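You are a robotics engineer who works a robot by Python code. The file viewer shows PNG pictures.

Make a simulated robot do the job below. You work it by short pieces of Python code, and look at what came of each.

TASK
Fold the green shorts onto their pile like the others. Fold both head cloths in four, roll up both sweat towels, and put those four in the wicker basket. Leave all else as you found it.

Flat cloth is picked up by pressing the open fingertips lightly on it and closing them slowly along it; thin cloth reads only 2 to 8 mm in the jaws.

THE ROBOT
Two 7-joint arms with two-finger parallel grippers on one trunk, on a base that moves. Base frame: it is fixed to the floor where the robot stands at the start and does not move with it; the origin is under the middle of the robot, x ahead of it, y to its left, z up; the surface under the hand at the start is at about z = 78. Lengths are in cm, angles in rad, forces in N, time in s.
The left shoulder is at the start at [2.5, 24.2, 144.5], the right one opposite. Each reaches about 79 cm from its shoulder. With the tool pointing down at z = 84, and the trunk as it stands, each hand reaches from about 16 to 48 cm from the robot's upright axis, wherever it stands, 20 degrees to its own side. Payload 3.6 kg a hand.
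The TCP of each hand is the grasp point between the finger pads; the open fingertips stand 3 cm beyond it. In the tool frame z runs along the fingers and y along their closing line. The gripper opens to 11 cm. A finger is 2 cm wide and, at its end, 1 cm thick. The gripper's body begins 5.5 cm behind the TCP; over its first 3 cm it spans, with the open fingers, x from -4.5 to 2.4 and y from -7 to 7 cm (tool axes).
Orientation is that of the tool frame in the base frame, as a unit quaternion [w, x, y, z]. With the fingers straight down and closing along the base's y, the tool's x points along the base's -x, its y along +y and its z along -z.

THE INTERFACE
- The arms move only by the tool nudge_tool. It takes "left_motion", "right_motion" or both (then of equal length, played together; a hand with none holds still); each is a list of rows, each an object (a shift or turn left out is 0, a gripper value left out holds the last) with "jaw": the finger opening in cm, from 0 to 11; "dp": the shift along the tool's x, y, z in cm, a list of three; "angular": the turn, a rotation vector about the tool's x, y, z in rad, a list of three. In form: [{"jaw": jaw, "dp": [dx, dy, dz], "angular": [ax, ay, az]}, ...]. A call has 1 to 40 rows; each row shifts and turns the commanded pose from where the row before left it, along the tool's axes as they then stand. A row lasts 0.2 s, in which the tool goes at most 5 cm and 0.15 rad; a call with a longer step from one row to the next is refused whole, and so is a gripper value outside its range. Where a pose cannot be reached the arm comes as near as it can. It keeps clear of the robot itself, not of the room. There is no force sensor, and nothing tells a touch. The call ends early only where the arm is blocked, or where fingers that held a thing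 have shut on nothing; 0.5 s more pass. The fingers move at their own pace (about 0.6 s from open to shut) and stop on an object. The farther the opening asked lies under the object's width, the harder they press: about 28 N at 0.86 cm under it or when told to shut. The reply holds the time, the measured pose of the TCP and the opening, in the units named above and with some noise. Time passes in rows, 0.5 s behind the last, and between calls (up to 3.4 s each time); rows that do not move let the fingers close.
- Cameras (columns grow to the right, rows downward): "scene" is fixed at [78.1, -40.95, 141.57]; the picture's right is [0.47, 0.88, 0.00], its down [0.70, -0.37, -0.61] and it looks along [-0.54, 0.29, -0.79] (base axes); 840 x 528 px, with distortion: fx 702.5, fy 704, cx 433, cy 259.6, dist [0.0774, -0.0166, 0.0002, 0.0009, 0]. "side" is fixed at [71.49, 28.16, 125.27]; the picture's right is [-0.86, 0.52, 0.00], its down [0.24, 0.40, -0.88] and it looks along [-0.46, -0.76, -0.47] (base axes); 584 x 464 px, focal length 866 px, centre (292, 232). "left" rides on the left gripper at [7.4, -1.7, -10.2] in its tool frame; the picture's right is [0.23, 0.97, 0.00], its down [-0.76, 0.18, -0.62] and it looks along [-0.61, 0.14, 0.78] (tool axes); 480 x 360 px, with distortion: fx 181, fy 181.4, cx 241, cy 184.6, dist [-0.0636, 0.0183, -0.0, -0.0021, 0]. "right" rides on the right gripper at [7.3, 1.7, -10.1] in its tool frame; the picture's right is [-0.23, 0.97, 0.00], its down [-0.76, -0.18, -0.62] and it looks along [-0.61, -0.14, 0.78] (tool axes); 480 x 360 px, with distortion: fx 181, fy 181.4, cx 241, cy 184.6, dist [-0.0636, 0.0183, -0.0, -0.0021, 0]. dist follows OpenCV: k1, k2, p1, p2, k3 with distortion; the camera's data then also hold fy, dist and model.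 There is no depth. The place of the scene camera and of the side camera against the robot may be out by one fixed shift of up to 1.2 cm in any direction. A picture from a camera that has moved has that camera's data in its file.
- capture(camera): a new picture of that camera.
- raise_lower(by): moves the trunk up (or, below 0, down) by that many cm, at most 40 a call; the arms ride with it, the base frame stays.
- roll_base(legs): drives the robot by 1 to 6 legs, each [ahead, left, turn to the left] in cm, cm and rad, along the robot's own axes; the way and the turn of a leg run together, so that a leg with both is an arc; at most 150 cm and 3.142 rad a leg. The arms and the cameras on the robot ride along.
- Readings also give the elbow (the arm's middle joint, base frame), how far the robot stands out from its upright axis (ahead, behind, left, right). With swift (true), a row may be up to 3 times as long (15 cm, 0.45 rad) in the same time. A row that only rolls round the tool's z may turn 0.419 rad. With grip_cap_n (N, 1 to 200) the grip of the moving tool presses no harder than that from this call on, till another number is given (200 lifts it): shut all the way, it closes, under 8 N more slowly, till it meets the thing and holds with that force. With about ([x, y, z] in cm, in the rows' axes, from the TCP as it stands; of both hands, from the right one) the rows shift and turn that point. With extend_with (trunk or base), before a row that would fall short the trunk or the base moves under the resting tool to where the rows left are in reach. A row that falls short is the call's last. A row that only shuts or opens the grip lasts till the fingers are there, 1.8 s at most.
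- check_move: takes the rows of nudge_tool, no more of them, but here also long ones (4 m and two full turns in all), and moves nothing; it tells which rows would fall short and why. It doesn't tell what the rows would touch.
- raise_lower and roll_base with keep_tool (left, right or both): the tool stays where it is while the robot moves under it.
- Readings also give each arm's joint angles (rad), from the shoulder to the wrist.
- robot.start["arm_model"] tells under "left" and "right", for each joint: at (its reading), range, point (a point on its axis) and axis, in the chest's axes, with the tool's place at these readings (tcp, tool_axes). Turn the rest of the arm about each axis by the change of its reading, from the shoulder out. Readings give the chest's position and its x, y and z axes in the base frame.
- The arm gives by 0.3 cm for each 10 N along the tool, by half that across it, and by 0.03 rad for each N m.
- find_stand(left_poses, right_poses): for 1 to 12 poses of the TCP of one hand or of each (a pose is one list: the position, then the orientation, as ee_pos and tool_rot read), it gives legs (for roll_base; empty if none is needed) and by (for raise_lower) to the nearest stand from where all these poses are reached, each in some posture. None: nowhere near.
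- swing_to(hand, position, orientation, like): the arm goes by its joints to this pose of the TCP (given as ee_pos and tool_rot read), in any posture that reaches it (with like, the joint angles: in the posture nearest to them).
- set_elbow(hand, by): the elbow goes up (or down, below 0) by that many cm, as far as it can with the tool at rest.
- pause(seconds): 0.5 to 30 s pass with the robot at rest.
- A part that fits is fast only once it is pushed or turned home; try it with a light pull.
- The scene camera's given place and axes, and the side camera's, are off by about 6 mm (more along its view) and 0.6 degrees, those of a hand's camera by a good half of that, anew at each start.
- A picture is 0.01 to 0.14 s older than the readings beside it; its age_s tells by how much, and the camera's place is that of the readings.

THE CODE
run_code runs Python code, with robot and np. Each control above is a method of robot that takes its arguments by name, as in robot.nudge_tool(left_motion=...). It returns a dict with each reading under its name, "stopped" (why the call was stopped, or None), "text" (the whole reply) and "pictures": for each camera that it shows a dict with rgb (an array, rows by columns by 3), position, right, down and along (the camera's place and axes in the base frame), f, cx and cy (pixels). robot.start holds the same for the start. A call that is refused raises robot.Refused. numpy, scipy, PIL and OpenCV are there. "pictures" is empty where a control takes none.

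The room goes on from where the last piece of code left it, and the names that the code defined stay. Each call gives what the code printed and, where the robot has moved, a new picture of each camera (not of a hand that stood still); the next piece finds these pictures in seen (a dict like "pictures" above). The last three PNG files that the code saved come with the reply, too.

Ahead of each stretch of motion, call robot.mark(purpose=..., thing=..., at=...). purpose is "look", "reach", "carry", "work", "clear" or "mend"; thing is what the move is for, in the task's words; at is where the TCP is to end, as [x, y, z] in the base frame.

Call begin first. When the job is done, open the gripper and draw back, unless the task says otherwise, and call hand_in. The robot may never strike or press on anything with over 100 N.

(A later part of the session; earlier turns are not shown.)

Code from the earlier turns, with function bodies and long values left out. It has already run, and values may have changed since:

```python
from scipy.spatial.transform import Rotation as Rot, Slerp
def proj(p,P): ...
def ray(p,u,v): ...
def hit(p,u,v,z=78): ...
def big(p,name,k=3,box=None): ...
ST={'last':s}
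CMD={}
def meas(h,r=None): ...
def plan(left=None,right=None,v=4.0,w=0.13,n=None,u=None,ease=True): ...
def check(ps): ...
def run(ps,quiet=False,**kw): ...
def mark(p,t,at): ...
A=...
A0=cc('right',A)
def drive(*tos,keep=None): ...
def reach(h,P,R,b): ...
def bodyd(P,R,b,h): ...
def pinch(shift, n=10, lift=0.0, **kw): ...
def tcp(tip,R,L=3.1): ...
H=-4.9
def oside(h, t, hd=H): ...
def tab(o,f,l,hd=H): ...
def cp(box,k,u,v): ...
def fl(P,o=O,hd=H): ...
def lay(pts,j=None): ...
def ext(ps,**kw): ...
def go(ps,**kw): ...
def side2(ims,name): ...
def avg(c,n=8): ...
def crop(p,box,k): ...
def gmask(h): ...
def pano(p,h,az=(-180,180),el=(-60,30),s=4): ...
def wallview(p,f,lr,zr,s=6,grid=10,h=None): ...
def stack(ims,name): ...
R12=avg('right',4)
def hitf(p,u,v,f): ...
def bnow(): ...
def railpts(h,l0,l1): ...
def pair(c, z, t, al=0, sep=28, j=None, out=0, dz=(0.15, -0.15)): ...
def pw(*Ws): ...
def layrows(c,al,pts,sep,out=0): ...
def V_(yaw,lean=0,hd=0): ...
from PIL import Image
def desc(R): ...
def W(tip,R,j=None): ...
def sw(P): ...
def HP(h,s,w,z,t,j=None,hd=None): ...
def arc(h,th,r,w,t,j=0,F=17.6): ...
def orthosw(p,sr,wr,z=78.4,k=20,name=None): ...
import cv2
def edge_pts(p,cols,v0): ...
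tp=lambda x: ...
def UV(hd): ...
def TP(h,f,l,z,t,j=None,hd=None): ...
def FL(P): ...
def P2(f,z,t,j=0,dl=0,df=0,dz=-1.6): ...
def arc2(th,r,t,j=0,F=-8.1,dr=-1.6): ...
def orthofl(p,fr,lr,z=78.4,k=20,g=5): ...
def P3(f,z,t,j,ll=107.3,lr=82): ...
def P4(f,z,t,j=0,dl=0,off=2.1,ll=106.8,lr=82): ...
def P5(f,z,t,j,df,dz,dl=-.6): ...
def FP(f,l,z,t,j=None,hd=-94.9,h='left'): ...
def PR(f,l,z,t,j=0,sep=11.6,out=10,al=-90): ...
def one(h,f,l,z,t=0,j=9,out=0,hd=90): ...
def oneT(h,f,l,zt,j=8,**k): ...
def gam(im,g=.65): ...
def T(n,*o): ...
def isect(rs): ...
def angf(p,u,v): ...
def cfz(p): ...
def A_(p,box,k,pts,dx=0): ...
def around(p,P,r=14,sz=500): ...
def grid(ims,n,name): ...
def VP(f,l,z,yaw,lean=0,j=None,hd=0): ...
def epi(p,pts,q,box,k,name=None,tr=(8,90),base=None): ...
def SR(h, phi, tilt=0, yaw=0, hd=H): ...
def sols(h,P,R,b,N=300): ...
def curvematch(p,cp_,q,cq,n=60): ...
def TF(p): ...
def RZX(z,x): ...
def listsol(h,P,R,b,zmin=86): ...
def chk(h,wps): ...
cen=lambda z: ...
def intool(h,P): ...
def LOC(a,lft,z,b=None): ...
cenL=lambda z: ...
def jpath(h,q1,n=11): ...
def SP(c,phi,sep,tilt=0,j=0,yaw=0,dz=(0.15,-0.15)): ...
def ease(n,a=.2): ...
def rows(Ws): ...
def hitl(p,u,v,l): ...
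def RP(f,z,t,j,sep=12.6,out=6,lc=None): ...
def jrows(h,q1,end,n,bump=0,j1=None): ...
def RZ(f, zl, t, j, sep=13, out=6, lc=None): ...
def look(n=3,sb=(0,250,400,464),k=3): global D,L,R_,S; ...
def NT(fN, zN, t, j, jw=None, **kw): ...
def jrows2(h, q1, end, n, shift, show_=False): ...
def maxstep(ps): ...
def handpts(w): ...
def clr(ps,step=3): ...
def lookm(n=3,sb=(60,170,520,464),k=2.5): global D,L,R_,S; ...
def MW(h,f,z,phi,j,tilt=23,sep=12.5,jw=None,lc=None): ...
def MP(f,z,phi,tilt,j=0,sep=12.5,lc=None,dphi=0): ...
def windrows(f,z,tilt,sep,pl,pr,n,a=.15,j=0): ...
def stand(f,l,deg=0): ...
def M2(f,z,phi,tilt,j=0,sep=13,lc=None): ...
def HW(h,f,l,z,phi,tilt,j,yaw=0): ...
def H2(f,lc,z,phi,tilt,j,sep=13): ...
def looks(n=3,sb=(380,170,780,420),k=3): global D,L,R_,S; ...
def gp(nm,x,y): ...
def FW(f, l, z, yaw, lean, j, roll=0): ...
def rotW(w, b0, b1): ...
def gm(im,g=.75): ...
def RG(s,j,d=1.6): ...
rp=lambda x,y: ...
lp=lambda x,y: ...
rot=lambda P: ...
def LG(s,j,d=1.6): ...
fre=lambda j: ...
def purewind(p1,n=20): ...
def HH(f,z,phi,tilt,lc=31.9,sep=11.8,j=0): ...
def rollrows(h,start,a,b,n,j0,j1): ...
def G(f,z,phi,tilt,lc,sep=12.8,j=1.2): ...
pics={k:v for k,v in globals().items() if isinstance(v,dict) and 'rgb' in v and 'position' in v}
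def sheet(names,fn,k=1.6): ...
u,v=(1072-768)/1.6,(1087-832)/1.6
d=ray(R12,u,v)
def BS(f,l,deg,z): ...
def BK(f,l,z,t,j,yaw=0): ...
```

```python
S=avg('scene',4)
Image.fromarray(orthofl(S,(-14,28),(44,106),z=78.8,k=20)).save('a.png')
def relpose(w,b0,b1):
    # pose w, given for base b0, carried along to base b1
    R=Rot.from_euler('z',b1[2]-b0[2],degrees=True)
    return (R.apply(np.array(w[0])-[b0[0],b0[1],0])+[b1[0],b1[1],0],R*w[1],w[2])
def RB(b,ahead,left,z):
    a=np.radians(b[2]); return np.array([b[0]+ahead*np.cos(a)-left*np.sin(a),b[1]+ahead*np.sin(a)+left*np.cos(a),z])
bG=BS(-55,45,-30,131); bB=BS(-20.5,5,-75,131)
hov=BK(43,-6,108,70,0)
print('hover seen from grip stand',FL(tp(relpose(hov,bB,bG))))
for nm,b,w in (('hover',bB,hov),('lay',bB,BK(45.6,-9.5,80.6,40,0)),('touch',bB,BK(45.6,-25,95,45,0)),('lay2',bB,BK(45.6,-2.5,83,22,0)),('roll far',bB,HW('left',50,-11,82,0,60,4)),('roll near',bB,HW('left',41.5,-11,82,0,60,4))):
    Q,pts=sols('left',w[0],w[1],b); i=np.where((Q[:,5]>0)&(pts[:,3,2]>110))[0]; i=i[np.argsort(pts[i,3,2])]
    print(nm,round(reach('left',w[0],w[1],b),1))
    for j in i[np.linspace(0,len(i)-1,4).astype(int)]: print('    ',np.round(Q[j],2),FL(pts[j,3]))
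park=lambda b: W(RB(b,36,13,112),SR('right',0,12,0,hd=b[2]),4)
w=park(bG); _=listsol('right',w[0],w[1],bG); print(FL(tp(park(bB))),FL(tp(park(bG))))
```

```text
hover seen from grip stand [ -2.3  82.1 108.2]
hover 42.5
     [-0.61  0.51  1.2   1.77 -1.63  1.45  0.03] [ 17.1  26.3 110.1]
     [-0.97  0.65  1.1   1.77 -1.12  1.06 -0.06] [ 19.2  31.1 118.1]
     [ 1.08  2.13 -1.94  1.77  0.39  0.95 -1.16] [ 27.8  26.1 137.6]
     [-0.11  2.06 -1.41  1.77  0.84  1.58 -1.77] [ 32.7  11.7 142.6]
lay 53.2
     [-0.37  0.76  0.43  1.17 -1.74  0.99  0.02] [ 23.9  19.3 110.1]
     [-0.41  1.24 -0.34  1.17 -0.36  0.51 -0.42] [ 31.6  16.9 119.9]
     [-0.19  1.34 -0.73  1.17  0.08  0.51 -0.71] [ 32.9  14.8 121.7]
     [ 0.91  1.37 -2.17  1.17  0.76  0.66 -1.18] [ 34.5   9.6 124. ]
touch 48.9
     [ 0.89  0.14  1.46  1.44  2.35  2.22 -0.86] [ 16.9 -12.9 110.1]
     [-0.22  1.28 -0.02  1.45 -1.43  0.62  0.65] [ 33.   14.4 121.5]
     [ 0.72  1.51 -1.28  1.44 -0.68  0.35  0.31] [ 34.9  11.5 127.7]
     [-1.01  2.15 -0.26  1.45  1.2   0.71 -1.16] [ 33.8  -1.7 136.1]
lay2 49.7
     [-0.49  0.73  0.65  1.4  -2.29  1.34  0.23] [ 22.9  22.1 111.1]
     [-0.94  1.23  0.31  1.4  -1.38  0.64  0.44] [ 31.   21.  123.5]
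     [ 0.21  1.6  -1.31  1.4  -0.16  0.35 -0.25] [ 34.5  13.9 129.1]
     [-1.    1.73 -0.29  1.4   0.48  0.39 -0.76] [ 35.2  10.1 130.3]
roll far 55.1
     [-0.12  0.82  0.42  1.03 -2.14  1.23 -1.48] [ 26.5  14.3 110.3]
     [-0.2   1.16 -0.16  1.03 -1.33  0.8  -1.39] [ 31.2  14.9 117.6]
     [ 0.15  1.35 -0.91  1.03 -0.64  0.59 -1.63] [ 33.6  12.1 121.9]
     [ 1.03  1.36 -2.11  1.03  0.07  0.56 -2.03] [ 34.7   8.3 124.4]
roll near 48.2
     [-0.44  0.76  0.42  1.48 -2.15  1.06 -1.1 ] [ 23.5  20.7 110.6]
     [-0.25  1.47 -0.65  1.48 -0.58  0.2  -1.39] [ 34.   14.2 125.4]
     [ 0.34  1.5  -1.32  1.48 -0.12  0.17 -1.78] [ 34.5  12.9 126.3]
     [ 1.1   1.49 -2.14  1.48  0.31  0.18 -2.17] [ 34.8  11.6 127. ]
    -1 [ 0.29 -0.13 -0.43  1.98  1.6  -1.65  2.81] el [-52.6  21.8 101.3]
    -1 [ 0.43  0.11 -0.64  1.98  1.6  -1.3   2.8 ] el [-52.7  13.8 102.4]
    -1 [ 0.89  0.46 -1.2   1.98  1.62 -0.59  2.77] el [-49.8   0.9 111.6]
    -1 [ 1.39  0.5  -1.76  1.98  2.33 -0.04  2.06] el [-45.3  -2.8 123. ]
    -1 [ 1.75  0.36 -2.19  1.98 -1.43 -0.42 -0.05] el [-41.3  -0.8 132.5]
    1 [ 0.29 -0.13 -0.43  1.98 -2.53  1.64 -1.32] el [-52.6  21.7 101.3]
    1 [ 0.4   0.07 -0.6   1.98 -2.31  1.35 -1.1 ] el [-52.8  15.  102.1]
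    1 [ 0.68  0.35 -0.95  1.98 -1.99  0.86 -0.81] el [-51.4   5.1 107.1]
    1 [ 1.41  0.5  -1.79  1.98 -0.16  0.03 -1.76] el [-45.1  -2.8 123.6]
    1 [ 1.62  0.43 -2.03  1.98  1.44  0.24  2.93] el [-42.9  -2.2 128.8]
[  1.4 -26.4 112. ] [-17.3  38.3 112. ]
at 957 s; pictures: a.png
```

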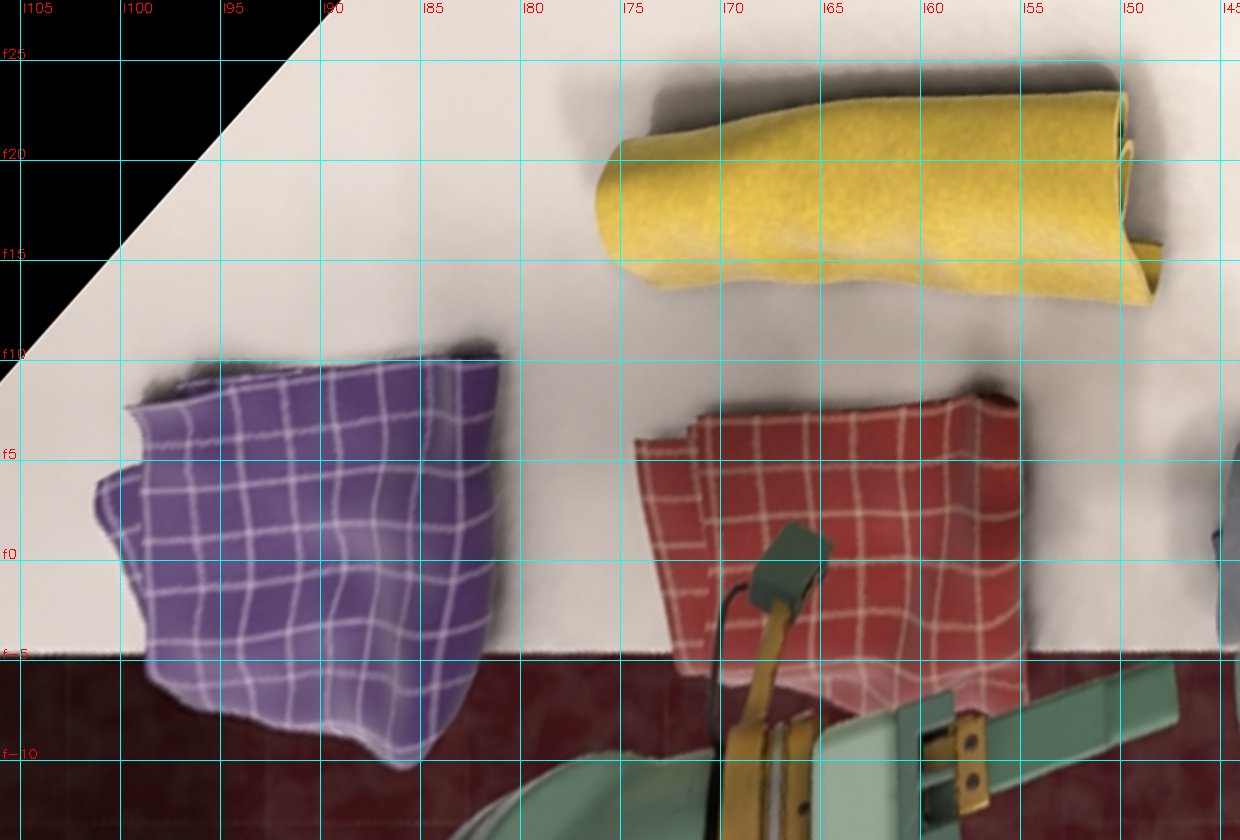

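```python
mark('reach','red head cloth',TP('left',-6,63.5,77.9,88)[0])
r=drive(stand(-55,45,-30))
for h in CMD: print(h,FL(tp(CMD[h])) if len(CMD[h])>2 else FL(CMD[h][0]))
S=avg('scene',4); D=avg('side',4)
Image.fromarray(orthofl(S,(-14,14),(48,106),z=78.5,k=22)).save('a.png')
big(D,'b.png',3,(300,300,584,464))
```

```text
t 959.4 stopped None base [-24.53, -22.71, -0.606] chest [-22.98, -23.98, 130.86] trunk [-42.2, 34.1] out [39.0, 32.0, 56.0, 56.0]
  left [ 10.64 -27.79  90.36] err [0. 0. 0.] 0.0 jaw 4.77 q [0.836, 1.023, -1.667, 1.71, -0.565, 0.684, -0.052] el [17.31, 8.08, 117.2]
  right [ -8.56 -56.07  90.03] err [0. 0. 0.] 0.0 jaw 4.84 q [0.794, 1.049, -1.609, 1.663, -0.611, 0.78, -0.087] el [-39.71, -72.9, 117.32]
left [-18.9  43.   90.4]
right [-35.6  13.1  90. ]
at 959 s; pictures: scene, right, left, side, a.png, b.png
```

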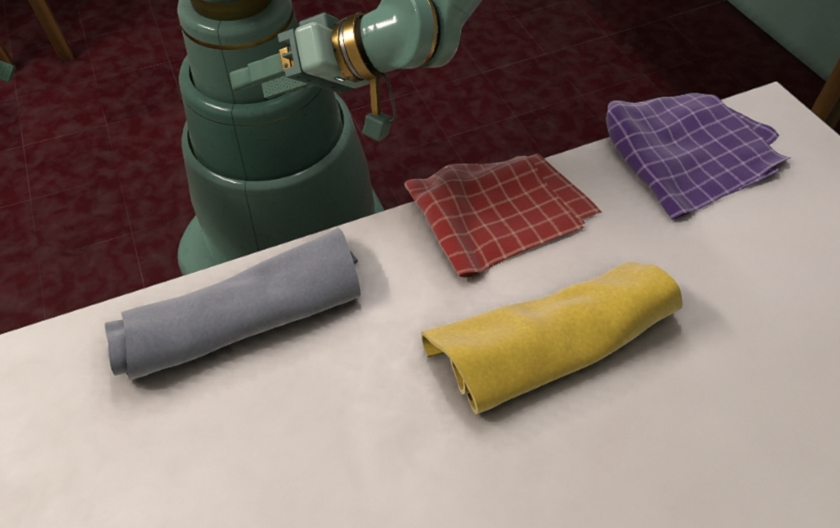

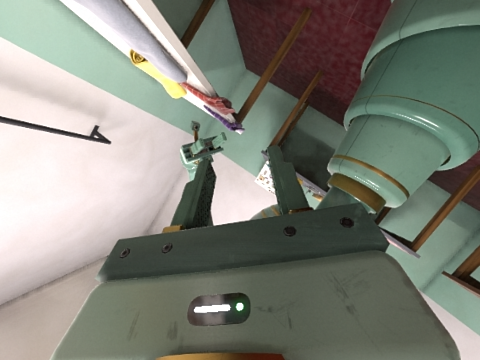

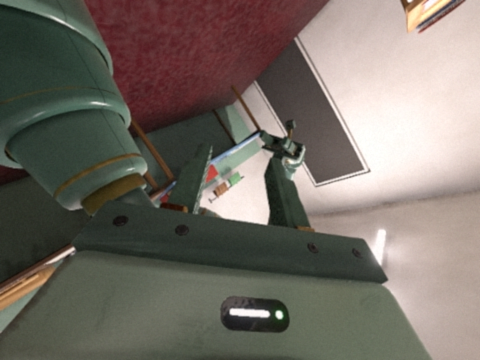

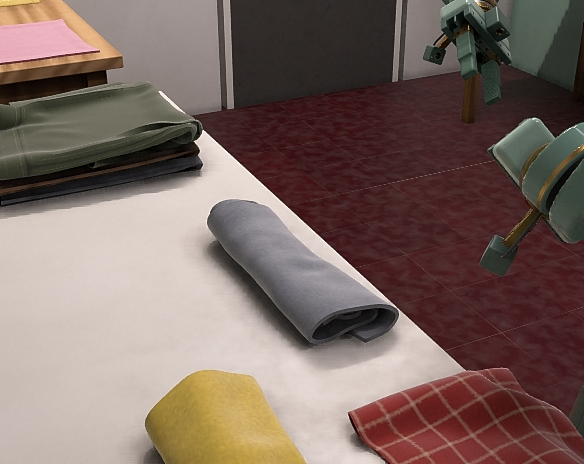

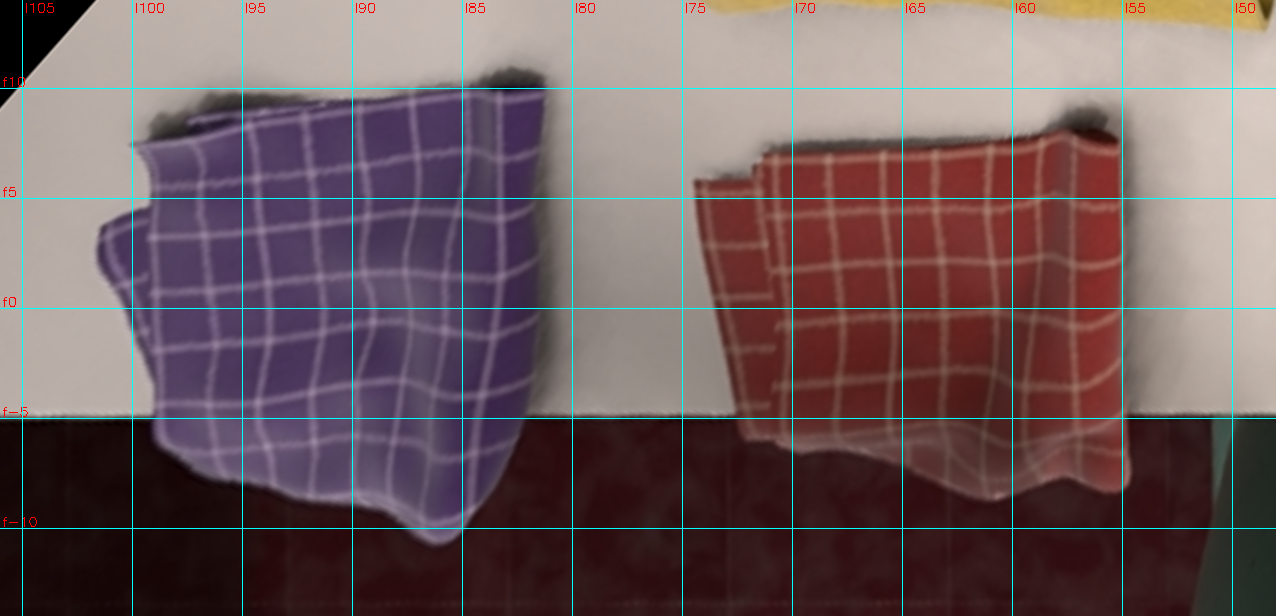

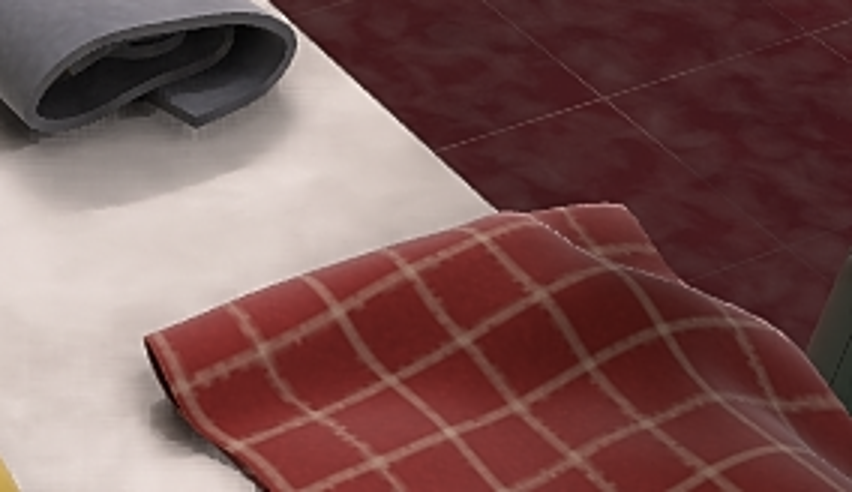

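```python
b=bnow()
wl=[TP('left',-18,54,85,76,5.2,hd=H-55),TP('left',-15.5,63,78.4,82,5.5)]
wr=[W(RB(b,38,6,112),SR('right',0,12,0,hd=b[2]),4.8)]
ps=plan(left=wl,right=wr,v=2.6,w=0.125)
print(len(ps['left']),maxstep(ps)); check(ps)
for i in range(0,len(ps['left']),3):
    X=np.array([FL(x) for x in handpts(ps['left'][i])]); Y=np.array([FL(x) for x in handpts(ps['right'][i])])
    print(i,'L fmax %.1f zmin %.1f'%(X[:,0].max(),X[:,2].min()),'gap',round(float(np.linalg.norm(X[:,None]-Y[None],axis=2).min()),1),FL(tp(ps['right'][i])))
```

```text
21 {'left': (np.float64(1.62), np.float64(0.112)), 'right': (np.float64(1.71), np.float64(0.123))}
every row is in reach
0 L fmax -6.1 zmin 86.0 gap 25.9 [-34.   15.8  89. ]
3 L fmax -8.2 zmin 84.9 gap 27.1 [-31.8  17.9  92.2]
6 L fmax -11.8 zmin 83.5 gap 28.9 [-29.2  20.4  96. ]
9 L fmax -16.0 zmin 81.3 gap 31.1 [-26.6  22.9  99.7]
12 L fmax -16.2 zmin 79.0 gap 32.4 [-24.   25.5 103.5]
15 L fmax -15.5 zmin 76.5 gap 33.2 [-21.5  28.1 107.3]
18 L fmax -15.1 zmin 73.6 gap 34.8 [-19.1  30.6 111. ]
at 959 s; pictures: scene, side
```

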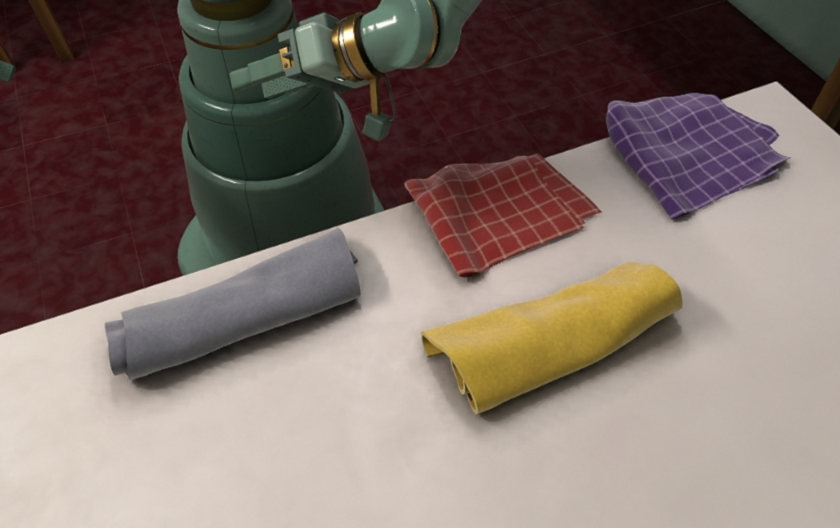

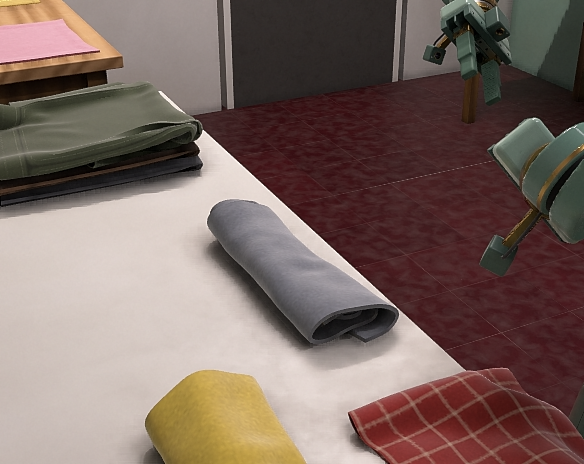

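```python
mark('reach','red head cloth',wl[-1][0])
r=run(ps)
S=avg('scene',3); D=avg('side',3); L=avg('left',4); R_=avg('right',3)
def upright(p,k=2.0,size=(900,700),fov=200,dirn=None):
    # re-project a hand picture into an upright pinhole view
    a=np.array(p['along']) if dirn is None else np.array(dirn,float); a=a/np.linalg.norm(a)
    rt=np.cross(a,[0,0,1.]); rt/=np.linalg.norm(rt); dn=np.cross(a,rt)
    u,v=np.meshgrid(np.arange(size[0])-size[0]/2,np.arange(size[1])-size[1]/2); F=fov*k
    P=np.array(p['position'])+50*(a+u[...,None]/F*rt+v[...,None]/F*dn)
    uv=np.array(proj(p,P.reshape(-1,3))); uv=uv.reshape(*u.shape,2) if uv.shape[-1]==2 else uv.T.reshape(*u.shape,2)
    im=cv2.remap(np.asarray(p['rgb']).astype(np.uint8),uv[...,0].astype(np.float32),uv[...,1].astype(np.float32),cv2.INTER_CUBIC)
    return {'rgb':np.ascontiguousarray(im),'position':np.array(p['position']),'right':rt,'down':dn,'along':a,'f':F,'cx':size[0]/2,'cy':size[1]/2}
def upl(p,at,k=3,size=(1100,700)): return upright(p,k,size,dirn=np.array(TF(at))-p['position'])
U=upl(L,(-7,64,78.5),4); Image.fromarray(U['rgb']).save('a.png')
```

```text
t 964.5 stopped None base [-24.5, -22.74, -0.606] chest [-22.9, -24.08, 130.79] trunk [-42.2, 34.1] out [44.0, 32.0, 37.0, 49.0]
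  left [12.78 -7.92 78.95] err [ 0.1  -0.08 -0.03] 0.004 jaw 5.37 q [-0.574, -0.127, 0.159, 1.431, 0.279, 0.819, -2.136] el [-22.8, 1.01, 104.0]
  right [  8.46 -42.01 112.67] err [ 0.07 -0.1   0.03] 0.003 jaw 4.84 q [1.049, 0.693, -1.342, 1.984, -1.213, 0.473, -1.096] el [-27.0, -72.08, 116.98]
at 964 s; pictures: scene, right, left, side, a.png
```

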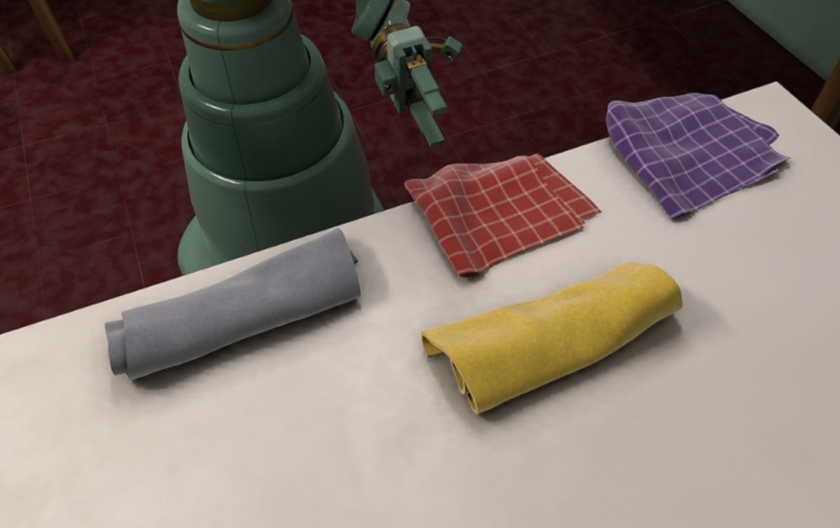

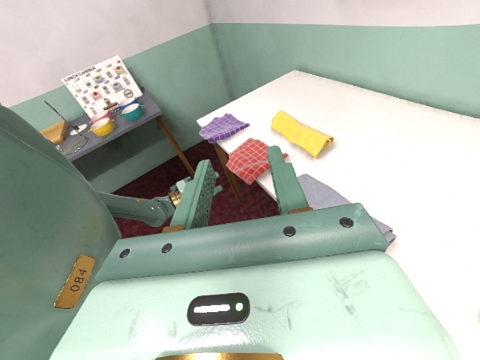

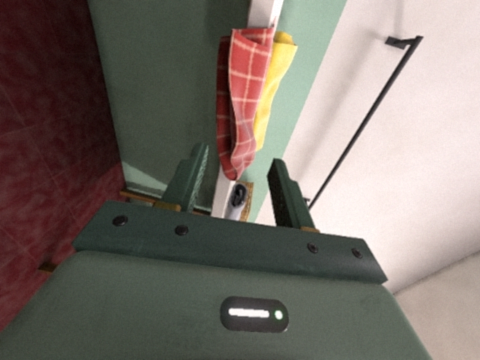

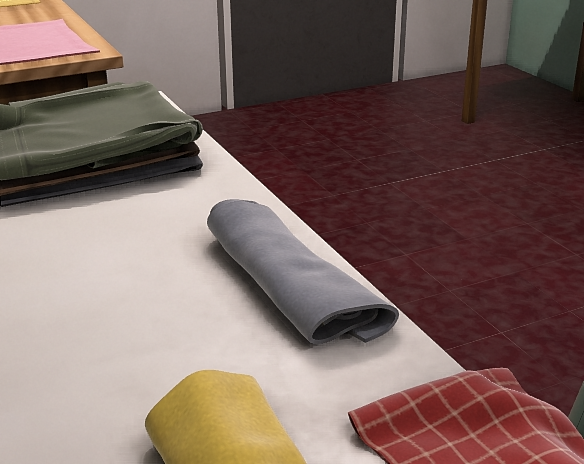

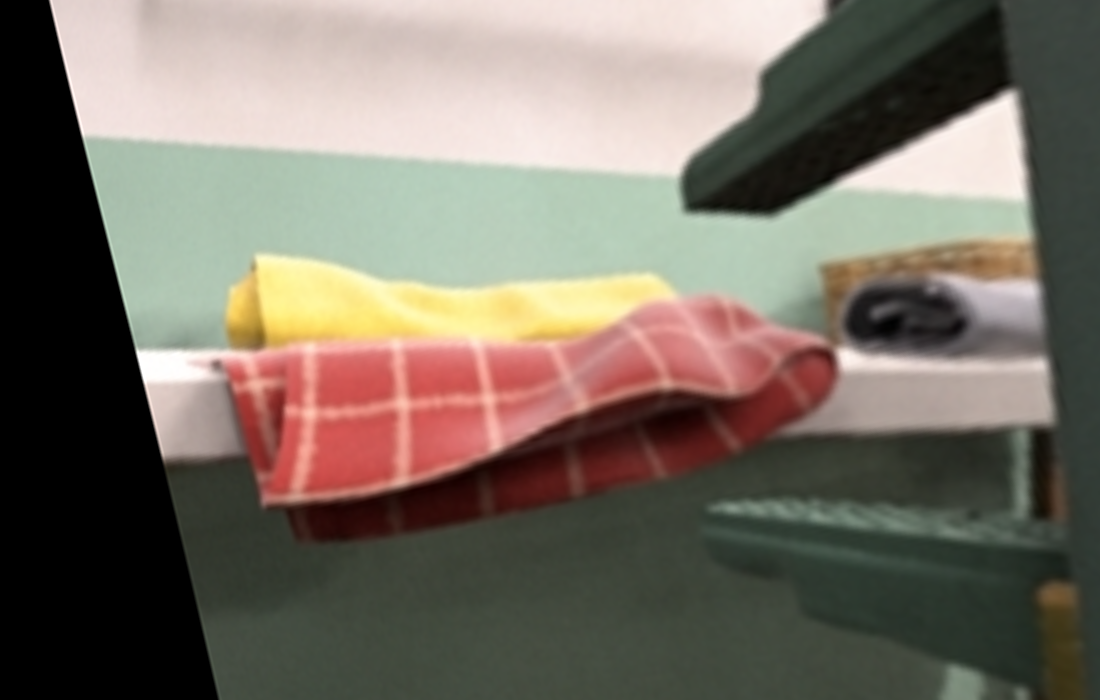

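```python
for nm,uv in (('edge top L',(150,378)),('edge bot L',(170,460)),('edge top R',(900,368)),('edge bot R',(900,432))):
    print(nm,hitf(U,*uv,-5.35))
for nm,uv in (('low hem L',(300,541)),('low hem 400',(400,533)),('low hem 490',(490,517)),('low hem 578',(578,497)),('low hem 660',(660,478)),('low hem 740',(740,452)),('low hem 800',(805,415)),('top 405',(405,485)),('top 500',(500,452)),('top 580',(580,412)),('top 670',(670,390)),('top 735',(735,394)),('hump',(690,298))):
    print(nm,[hitf(U,*uv,f).tolist() for f in (-6,-7,-8.3)])
U2=upl(R_,(-7,64,78.5),9,(900,600)); Image.fromarray(U2['rgb']).save('b.png')
print(FL(L['position']))
```

```text
edge top L [-5.35 74.64 77.77]
edge bot L [-5.35 74.16 75.56]
edge top R [-5.35 50.52 77.82]
edge bot R [-5.35 50.51 75.55]
low hem L [[-6.0, 70.83, 73.29], [-7.0, 70.82, 73.53], [-8.3, 70.82, 73.84]]
low hem 400 [[-6.0, 68.13, 73.32], [-7.0, 68.24, 73.56], [-8.3, 68.39, 73.86]]
low hem 490 [[-6.0, 65.53, 73.61], [-7.0, 65.75, 73.84], [-8.3, 66.05, 74.12]]
low hem 578 [[-6.0, 62.81, 74.05], [-7.0, 63.15, 74.25], [-8.3, 63.6, 74.51]]
low hem 660 [[-6.0, 60.11, 74.49], [-7.0, 60.57, 74.67], [-8.3, 61.17, 74.91]]
low hem 740 [[-6.0, 57.29, 75.19], [-7.0, 57.88, 75.34], [-8.3, 58.64, 75.54]]
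low hem 800 [[-6.0, 54.87, 76.32], [-7.0, 55.56, 76.42], [-8.3, 56.46, 76.56]]
top 405 [[-6.0, 67.99, 74.68], [-7.0, 68.11, 74.85], [-8.3, 68.26, 75.08]]
top 500 [[-6.0, 65.23, 75.5], [-7.0, 65.47, 75.64], [-8.3, 65.78, 75.82]]
top 580 [[-6.0, 62.75, 76.62], [-7.0, 63.09, 76.71], [-8.3, 63.54, 76.82]]
top 670 [[-6.0, 59.77, 77.23], [-7.0, 60.24, 77.29], [-8.3, 60.86, 77.38]]
top 735 [[-6.0, 57.48, 77.06], [-7.0, 58.06, 77.13], [-8.3, 58.81, 77.23]]
hump [[-6.0, 59.08, 80.12], [-7.0, 59.59, 80.06], [-8.3, 60.25, 79.98]]
[-28.8  70.7  78.7]
at 964 s; pictures: b.png
```

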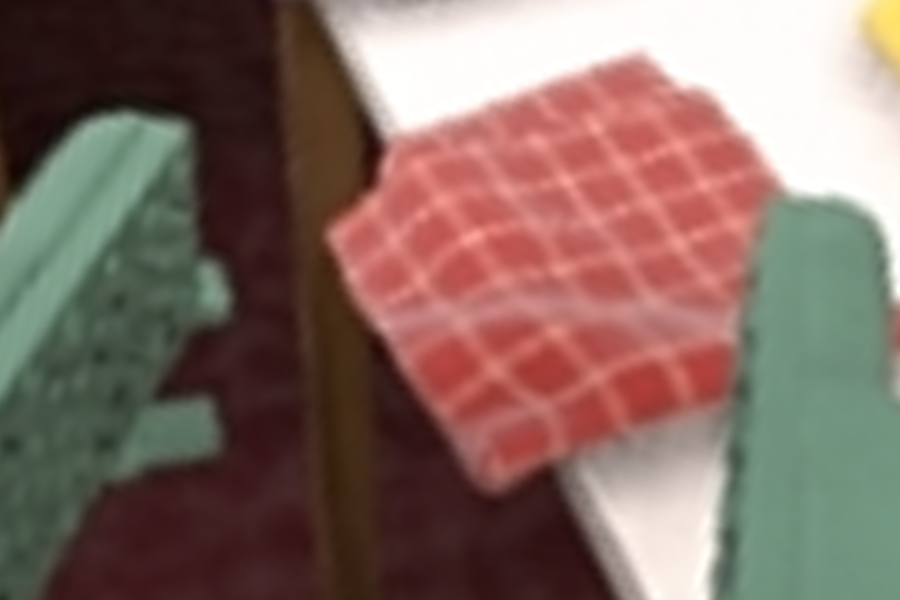

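```python
P,R=meas('left'); j=ST['last']['left_gripper_width']
im=np.array(crop(S,(380,60,520,200),7)).astype(np.uint8).copy()
for sx in(-1,1):
    for y in (j/2,j/2+1,-j/2,-j/2-1):
        u,v=proj(S,P+R.apply([sx,y,3.1])); cv2.circle(im,(int((u-380+.5)*7),int((v-60+.5)*7)),3,(255,255,0),-1)
for l_ in np.arange(50,56,.7):
    u,v=proj(S,np.array(TF((-5.35,l_,77.8)))); cv2.circle(im,(int((u-380+.5)*7),int((v-60+.5)*7)),3,(0,255,255),-1)
Image.fromarray(im).save('a.png')
print([FL(hit(S,*uv,77.8)) for uv in ((383,211),(410,202),(580,146))])
```

```text
[array([-5.4, 50.9, 77.8]), array([-5.4, 54.5, 77.8]), array([-5.5, 78.3, 77.8])]
at 964 s; pictures: a.png
```

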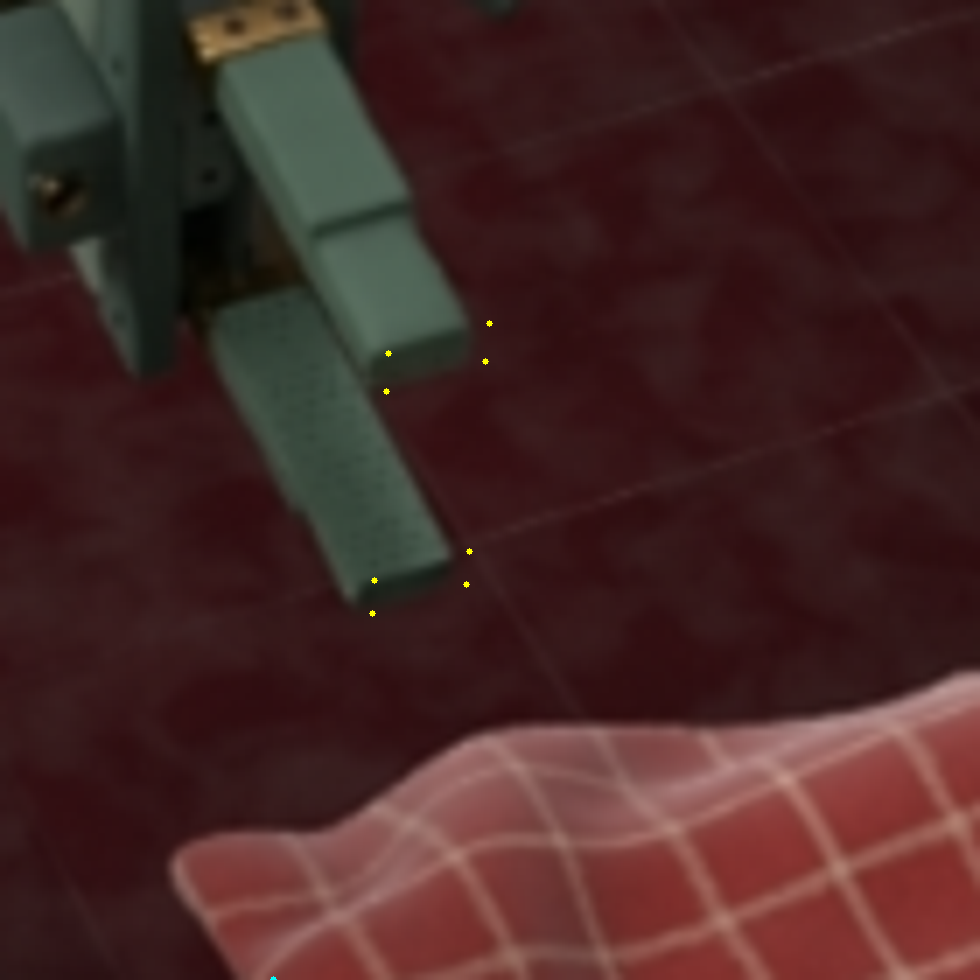

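```python
def SC(f,l,zlow,j,t=90): return TP('left',f,l,zlow+j/2-0.15,t,j)
lr=63.8
ps=plan(left=[SC(-11,lr,73.7,7,88),SC(-4.5,lr,73.6,7.1)],v=1.5,w=0.06)
ps['left']+=[SC(-4.5,lr,73.9,6.9),SC(-4.9,lr,74.4,6.4),SC(-5.6,lr,74.9,5.9),SC(-6.1,lr,75.4,5.4),SC(-6.2,lr,76.1,4.7),SC(-6.15,lr,76.9,3.8),SC(-6.05,lr,77.5,3.1),SC(-6.0,lr,77.8,2.7)]
print(len(ps['left']),maxstep(ps))
mark('reach','red head cloth',ps['left'][-1][0])
r=go(ps)
S=avg('scene',3); L=avg('left',4)
U=upl(L,(-7,64,78.3),3,(1100,600)); Image.fromarray(U['rgb']).save('a.png'); big(S,'b.png',4,(380,90,620,290))
```

```text
19 {'left': (np.float64(1.34), np.float64(0.029))}
every row is in reach
t 968.4 stopped None base [-24.5, -22.74, -0.606] chest [-22.88, -24.08, 130.79] trunk [-42.2, 34.1] out [44.0, 32.0, 42.0, 49.0]
  left [22.26 -7.99 79.1 ] err [ 0.08 -0.13 -0.05] 0.006 jaw 2.67 q [-0.326, -0.01, 0.202, 1.213, 0.234, 0.899, -2.086] el [-14.9, 0.11, 100.69]
  right [  8.47 -42.01 112.66] err [ 0.08 -0.1   0.02] 0.004 jaw 4.84 q [1.047, 0.693, -1.342, 1.984, -1.211, 0.473, -1.096] el [-27.0, -72.08, 116.98]
at 969 s; pictures: scene, left, side, a.png, b.png
```

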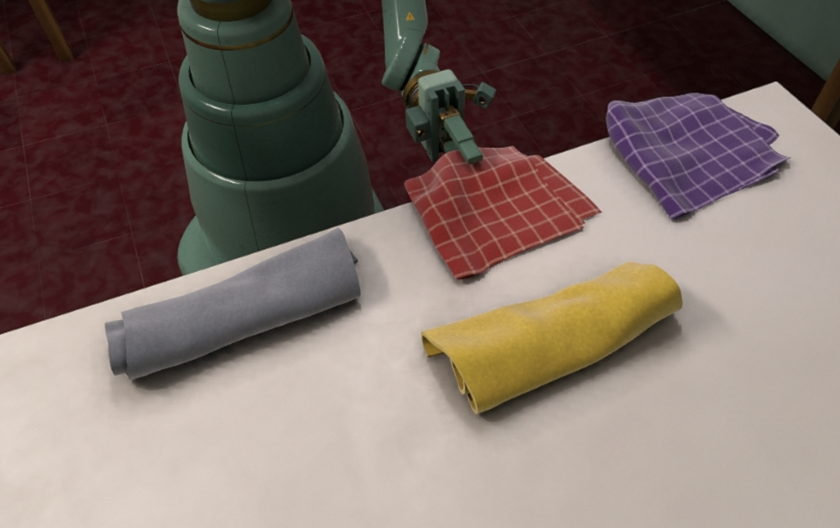

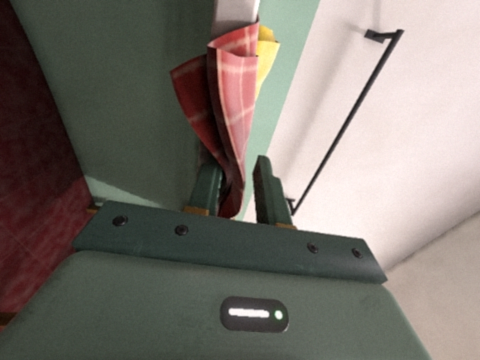

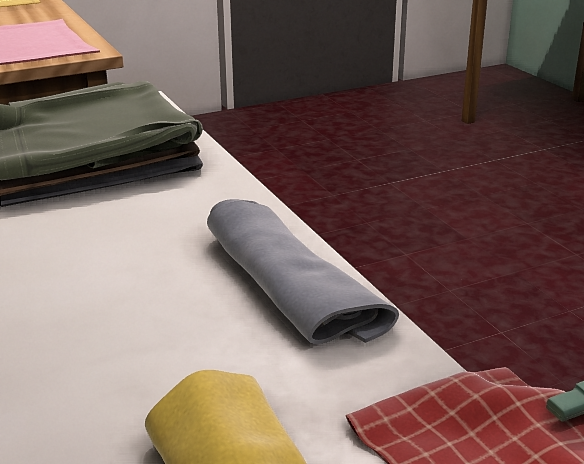

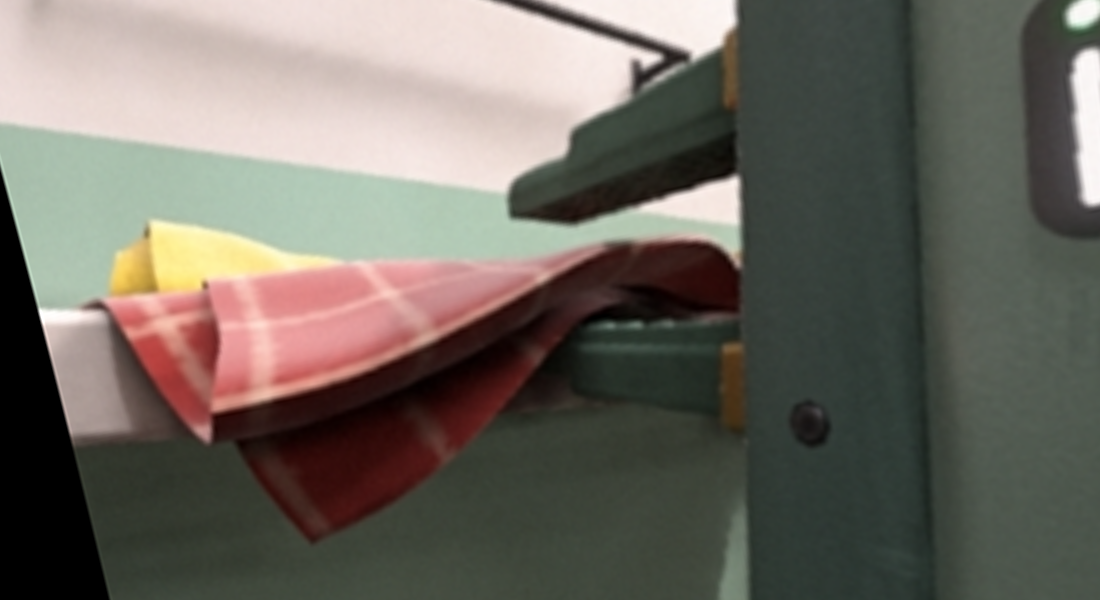

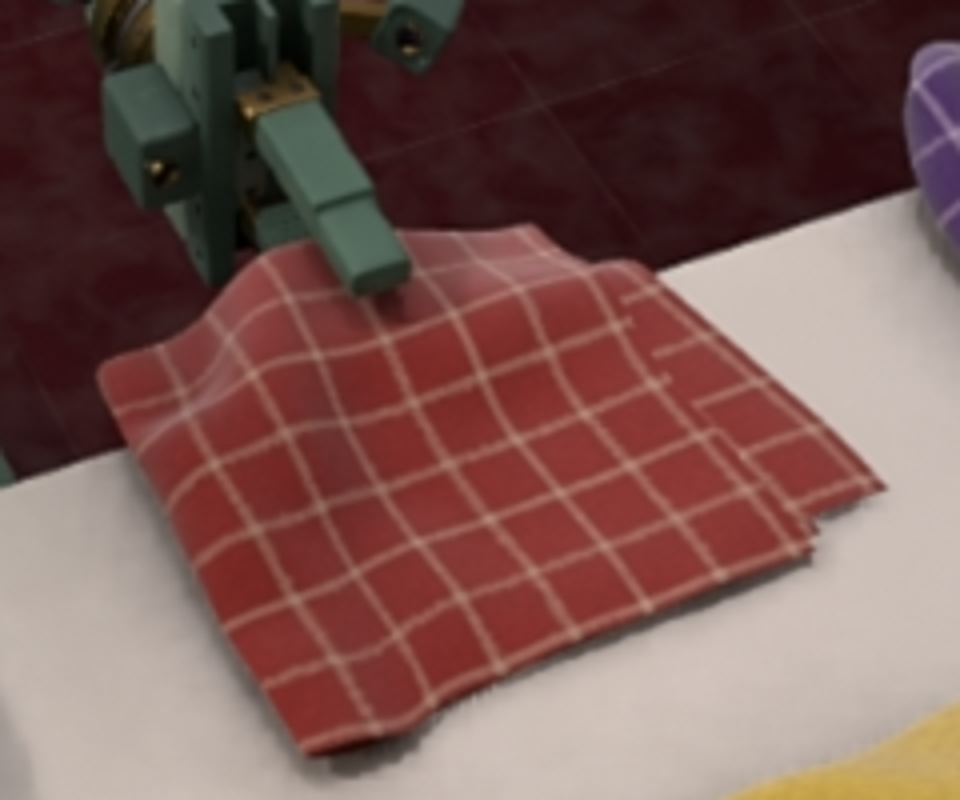

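```python
ps={'left':[SC(-5.95,lr,78.05,2.0),SC(-5.9,lr,78.3,1.3),SC(-5.85,lr,78.5,0.6),SC(-5.85,lr,78.75,0),SC(-5.85,lr,78.75,0)]}
mark('reach','red head cloth',ps['left'][-1][0])
r=go(ps)
S=avg('scene',3); L=avg('left',4)
U=upl(L,(-7,64,78.3),3,(1100,600)); Image.fromarray(U['rgb']).save('a.png'); big(S,'b.png',4,(380,90,620,290))
```

```text
every row is in reach
t 970.0 stopped None base [-24.5, -22.74, -0.606] chest [-22.88, -24.07, 130.79] trunk [-42.2, 34.1] out [44.0, 32.0, 42.0, 49.0]
  left [22.39 -7.96 78.72] err [ 0.06 -0.09 -0.03] 0.005 jaw 0.27 q [-0.316, -0.005, 0.201, 1.189, 0.227, 0.911, -2.084] el [-14.6, -0.01, 100.59]
  right [  8.47 -42.   112.66] err [ 0.08 -0.09  0.02] 0.004 jaw 4.84 q [1.049, 0.693, -1.342, 1.984, -1.211, 0.473, -1.096] el [-27.0, -72.08, 116.98]
at 970 s; pictures: scene, left, side, a.png, b.png
```

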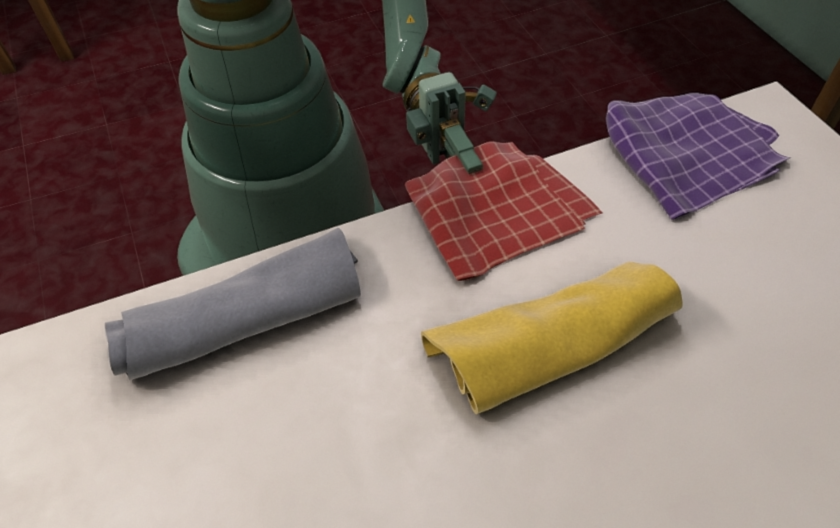

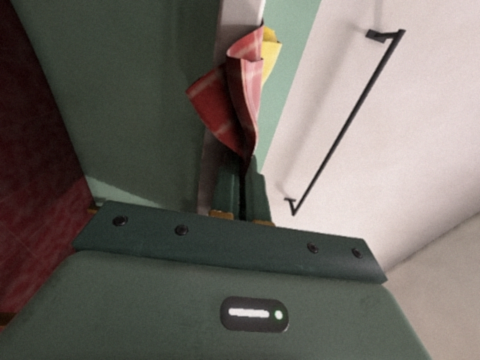

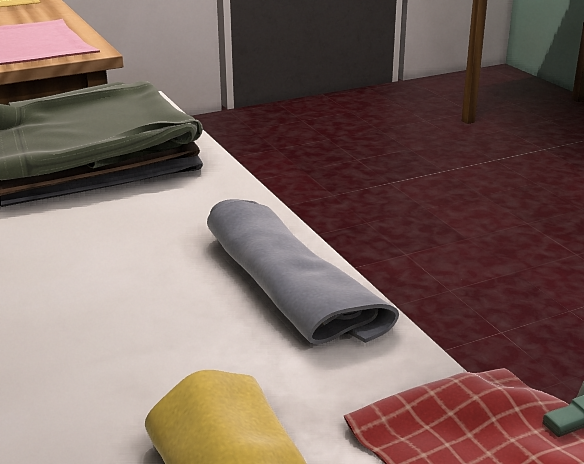

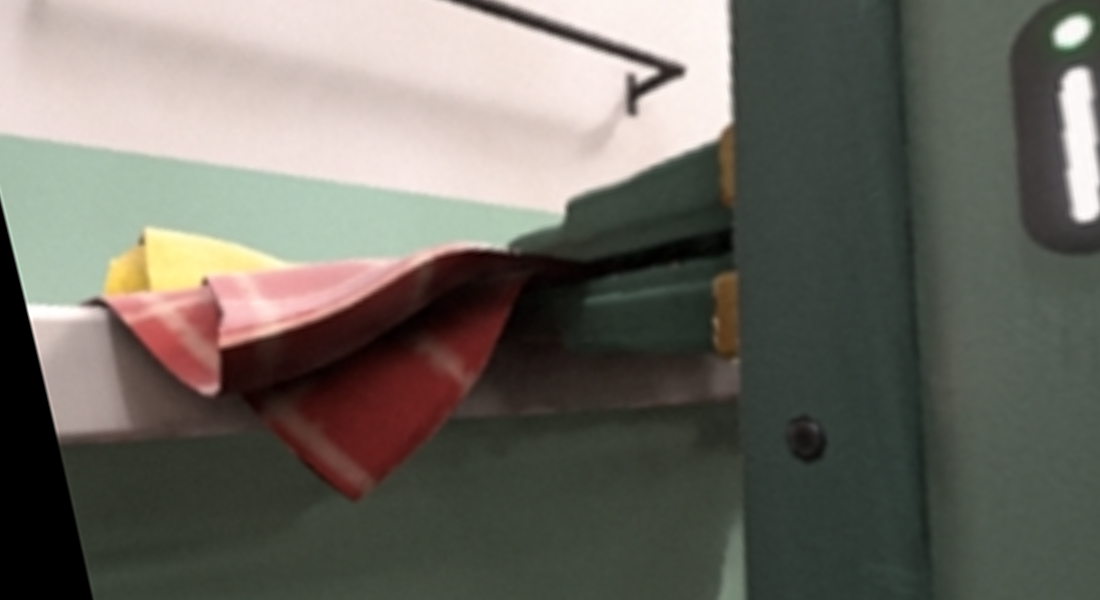

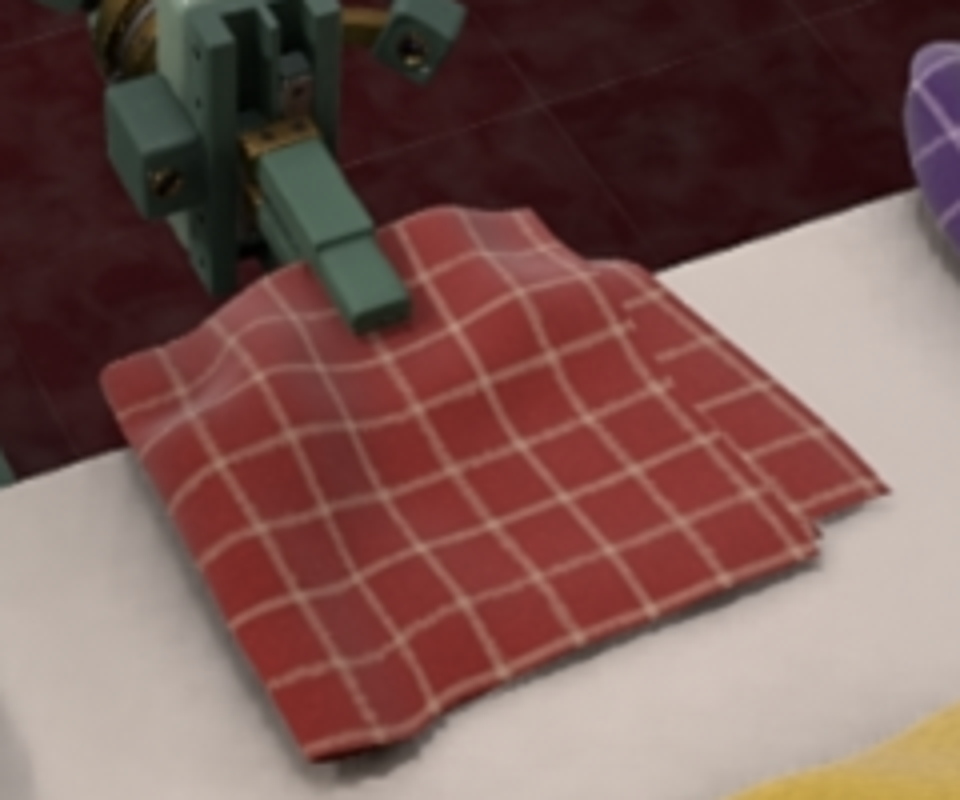

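```python
wl=[TP('left',-5.3,lr,82,86,0),TP('left',-3,lr,87.5,77,0),TP('left',0.3,lr+.5,93,68,0),TP('left',2,lr+2,97.5,62,0,hd=H-6)]
ps=plan(left=wl,v=1.6,w=0.06)
print(len(ps['left']),maxstep(ps))
for i in range(0,len(ps['left']),2): print(np.round(FL(handpts(ps['left'][i])[np.argmin(handpts(ps['left'][i])[:,2])]),1),end=' ')
mark('carry','red head cloth',wl[-1][0])
r=go(ps)
S=avg('scene',3); D=avg('side',3); L=avg('left',3)
big(S,'a.png',3.5,(380,20,680,300)); big(D,'b.png',3,(284,184,584,464))
```

```text
17 {'left': (np.float64(1.57), np.float64(0.042))}
[-14.5  59.3  72.1] [-14.4  66.2  74.7] [-14.1  59.3  78.1] [-13.3  59.3  81.5] [-12.3  59.4  84.7] [-11.   59.6  87.9] [-10.   60.2  91.1] [-9.5 61.7 94.2] [-9.3 62.5 95.5] every row is in reach
t 975.5 stopped None base [-24.5, -22.74, -0.606] chest [-22.87, -24.04, 130.87] trunk [-42.2, 34.1] out [44.0, 32.0, 62.0, 49.0]
  left [30.84 -6.37 99.05] err [ 0.11 -0.08 -0.06] 0.003 jaw 0.27 q [0.798, 1.511, -1.674, 2.232, 2.34, 1.354, -2.985] el [12.49, 18.59, 127.11]
  right [  8.49 -42.   112.65] err [ 0.1  -0.09  0.01] 0.004 jaw 4.84 q [1.045, 0.691, -1.342, 1.983, -1.211, 0.473, -1.1] el [-27.0, -72.08, 116.98]
at 976 s; pictures: scene, left, side, a.png, b.png
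```

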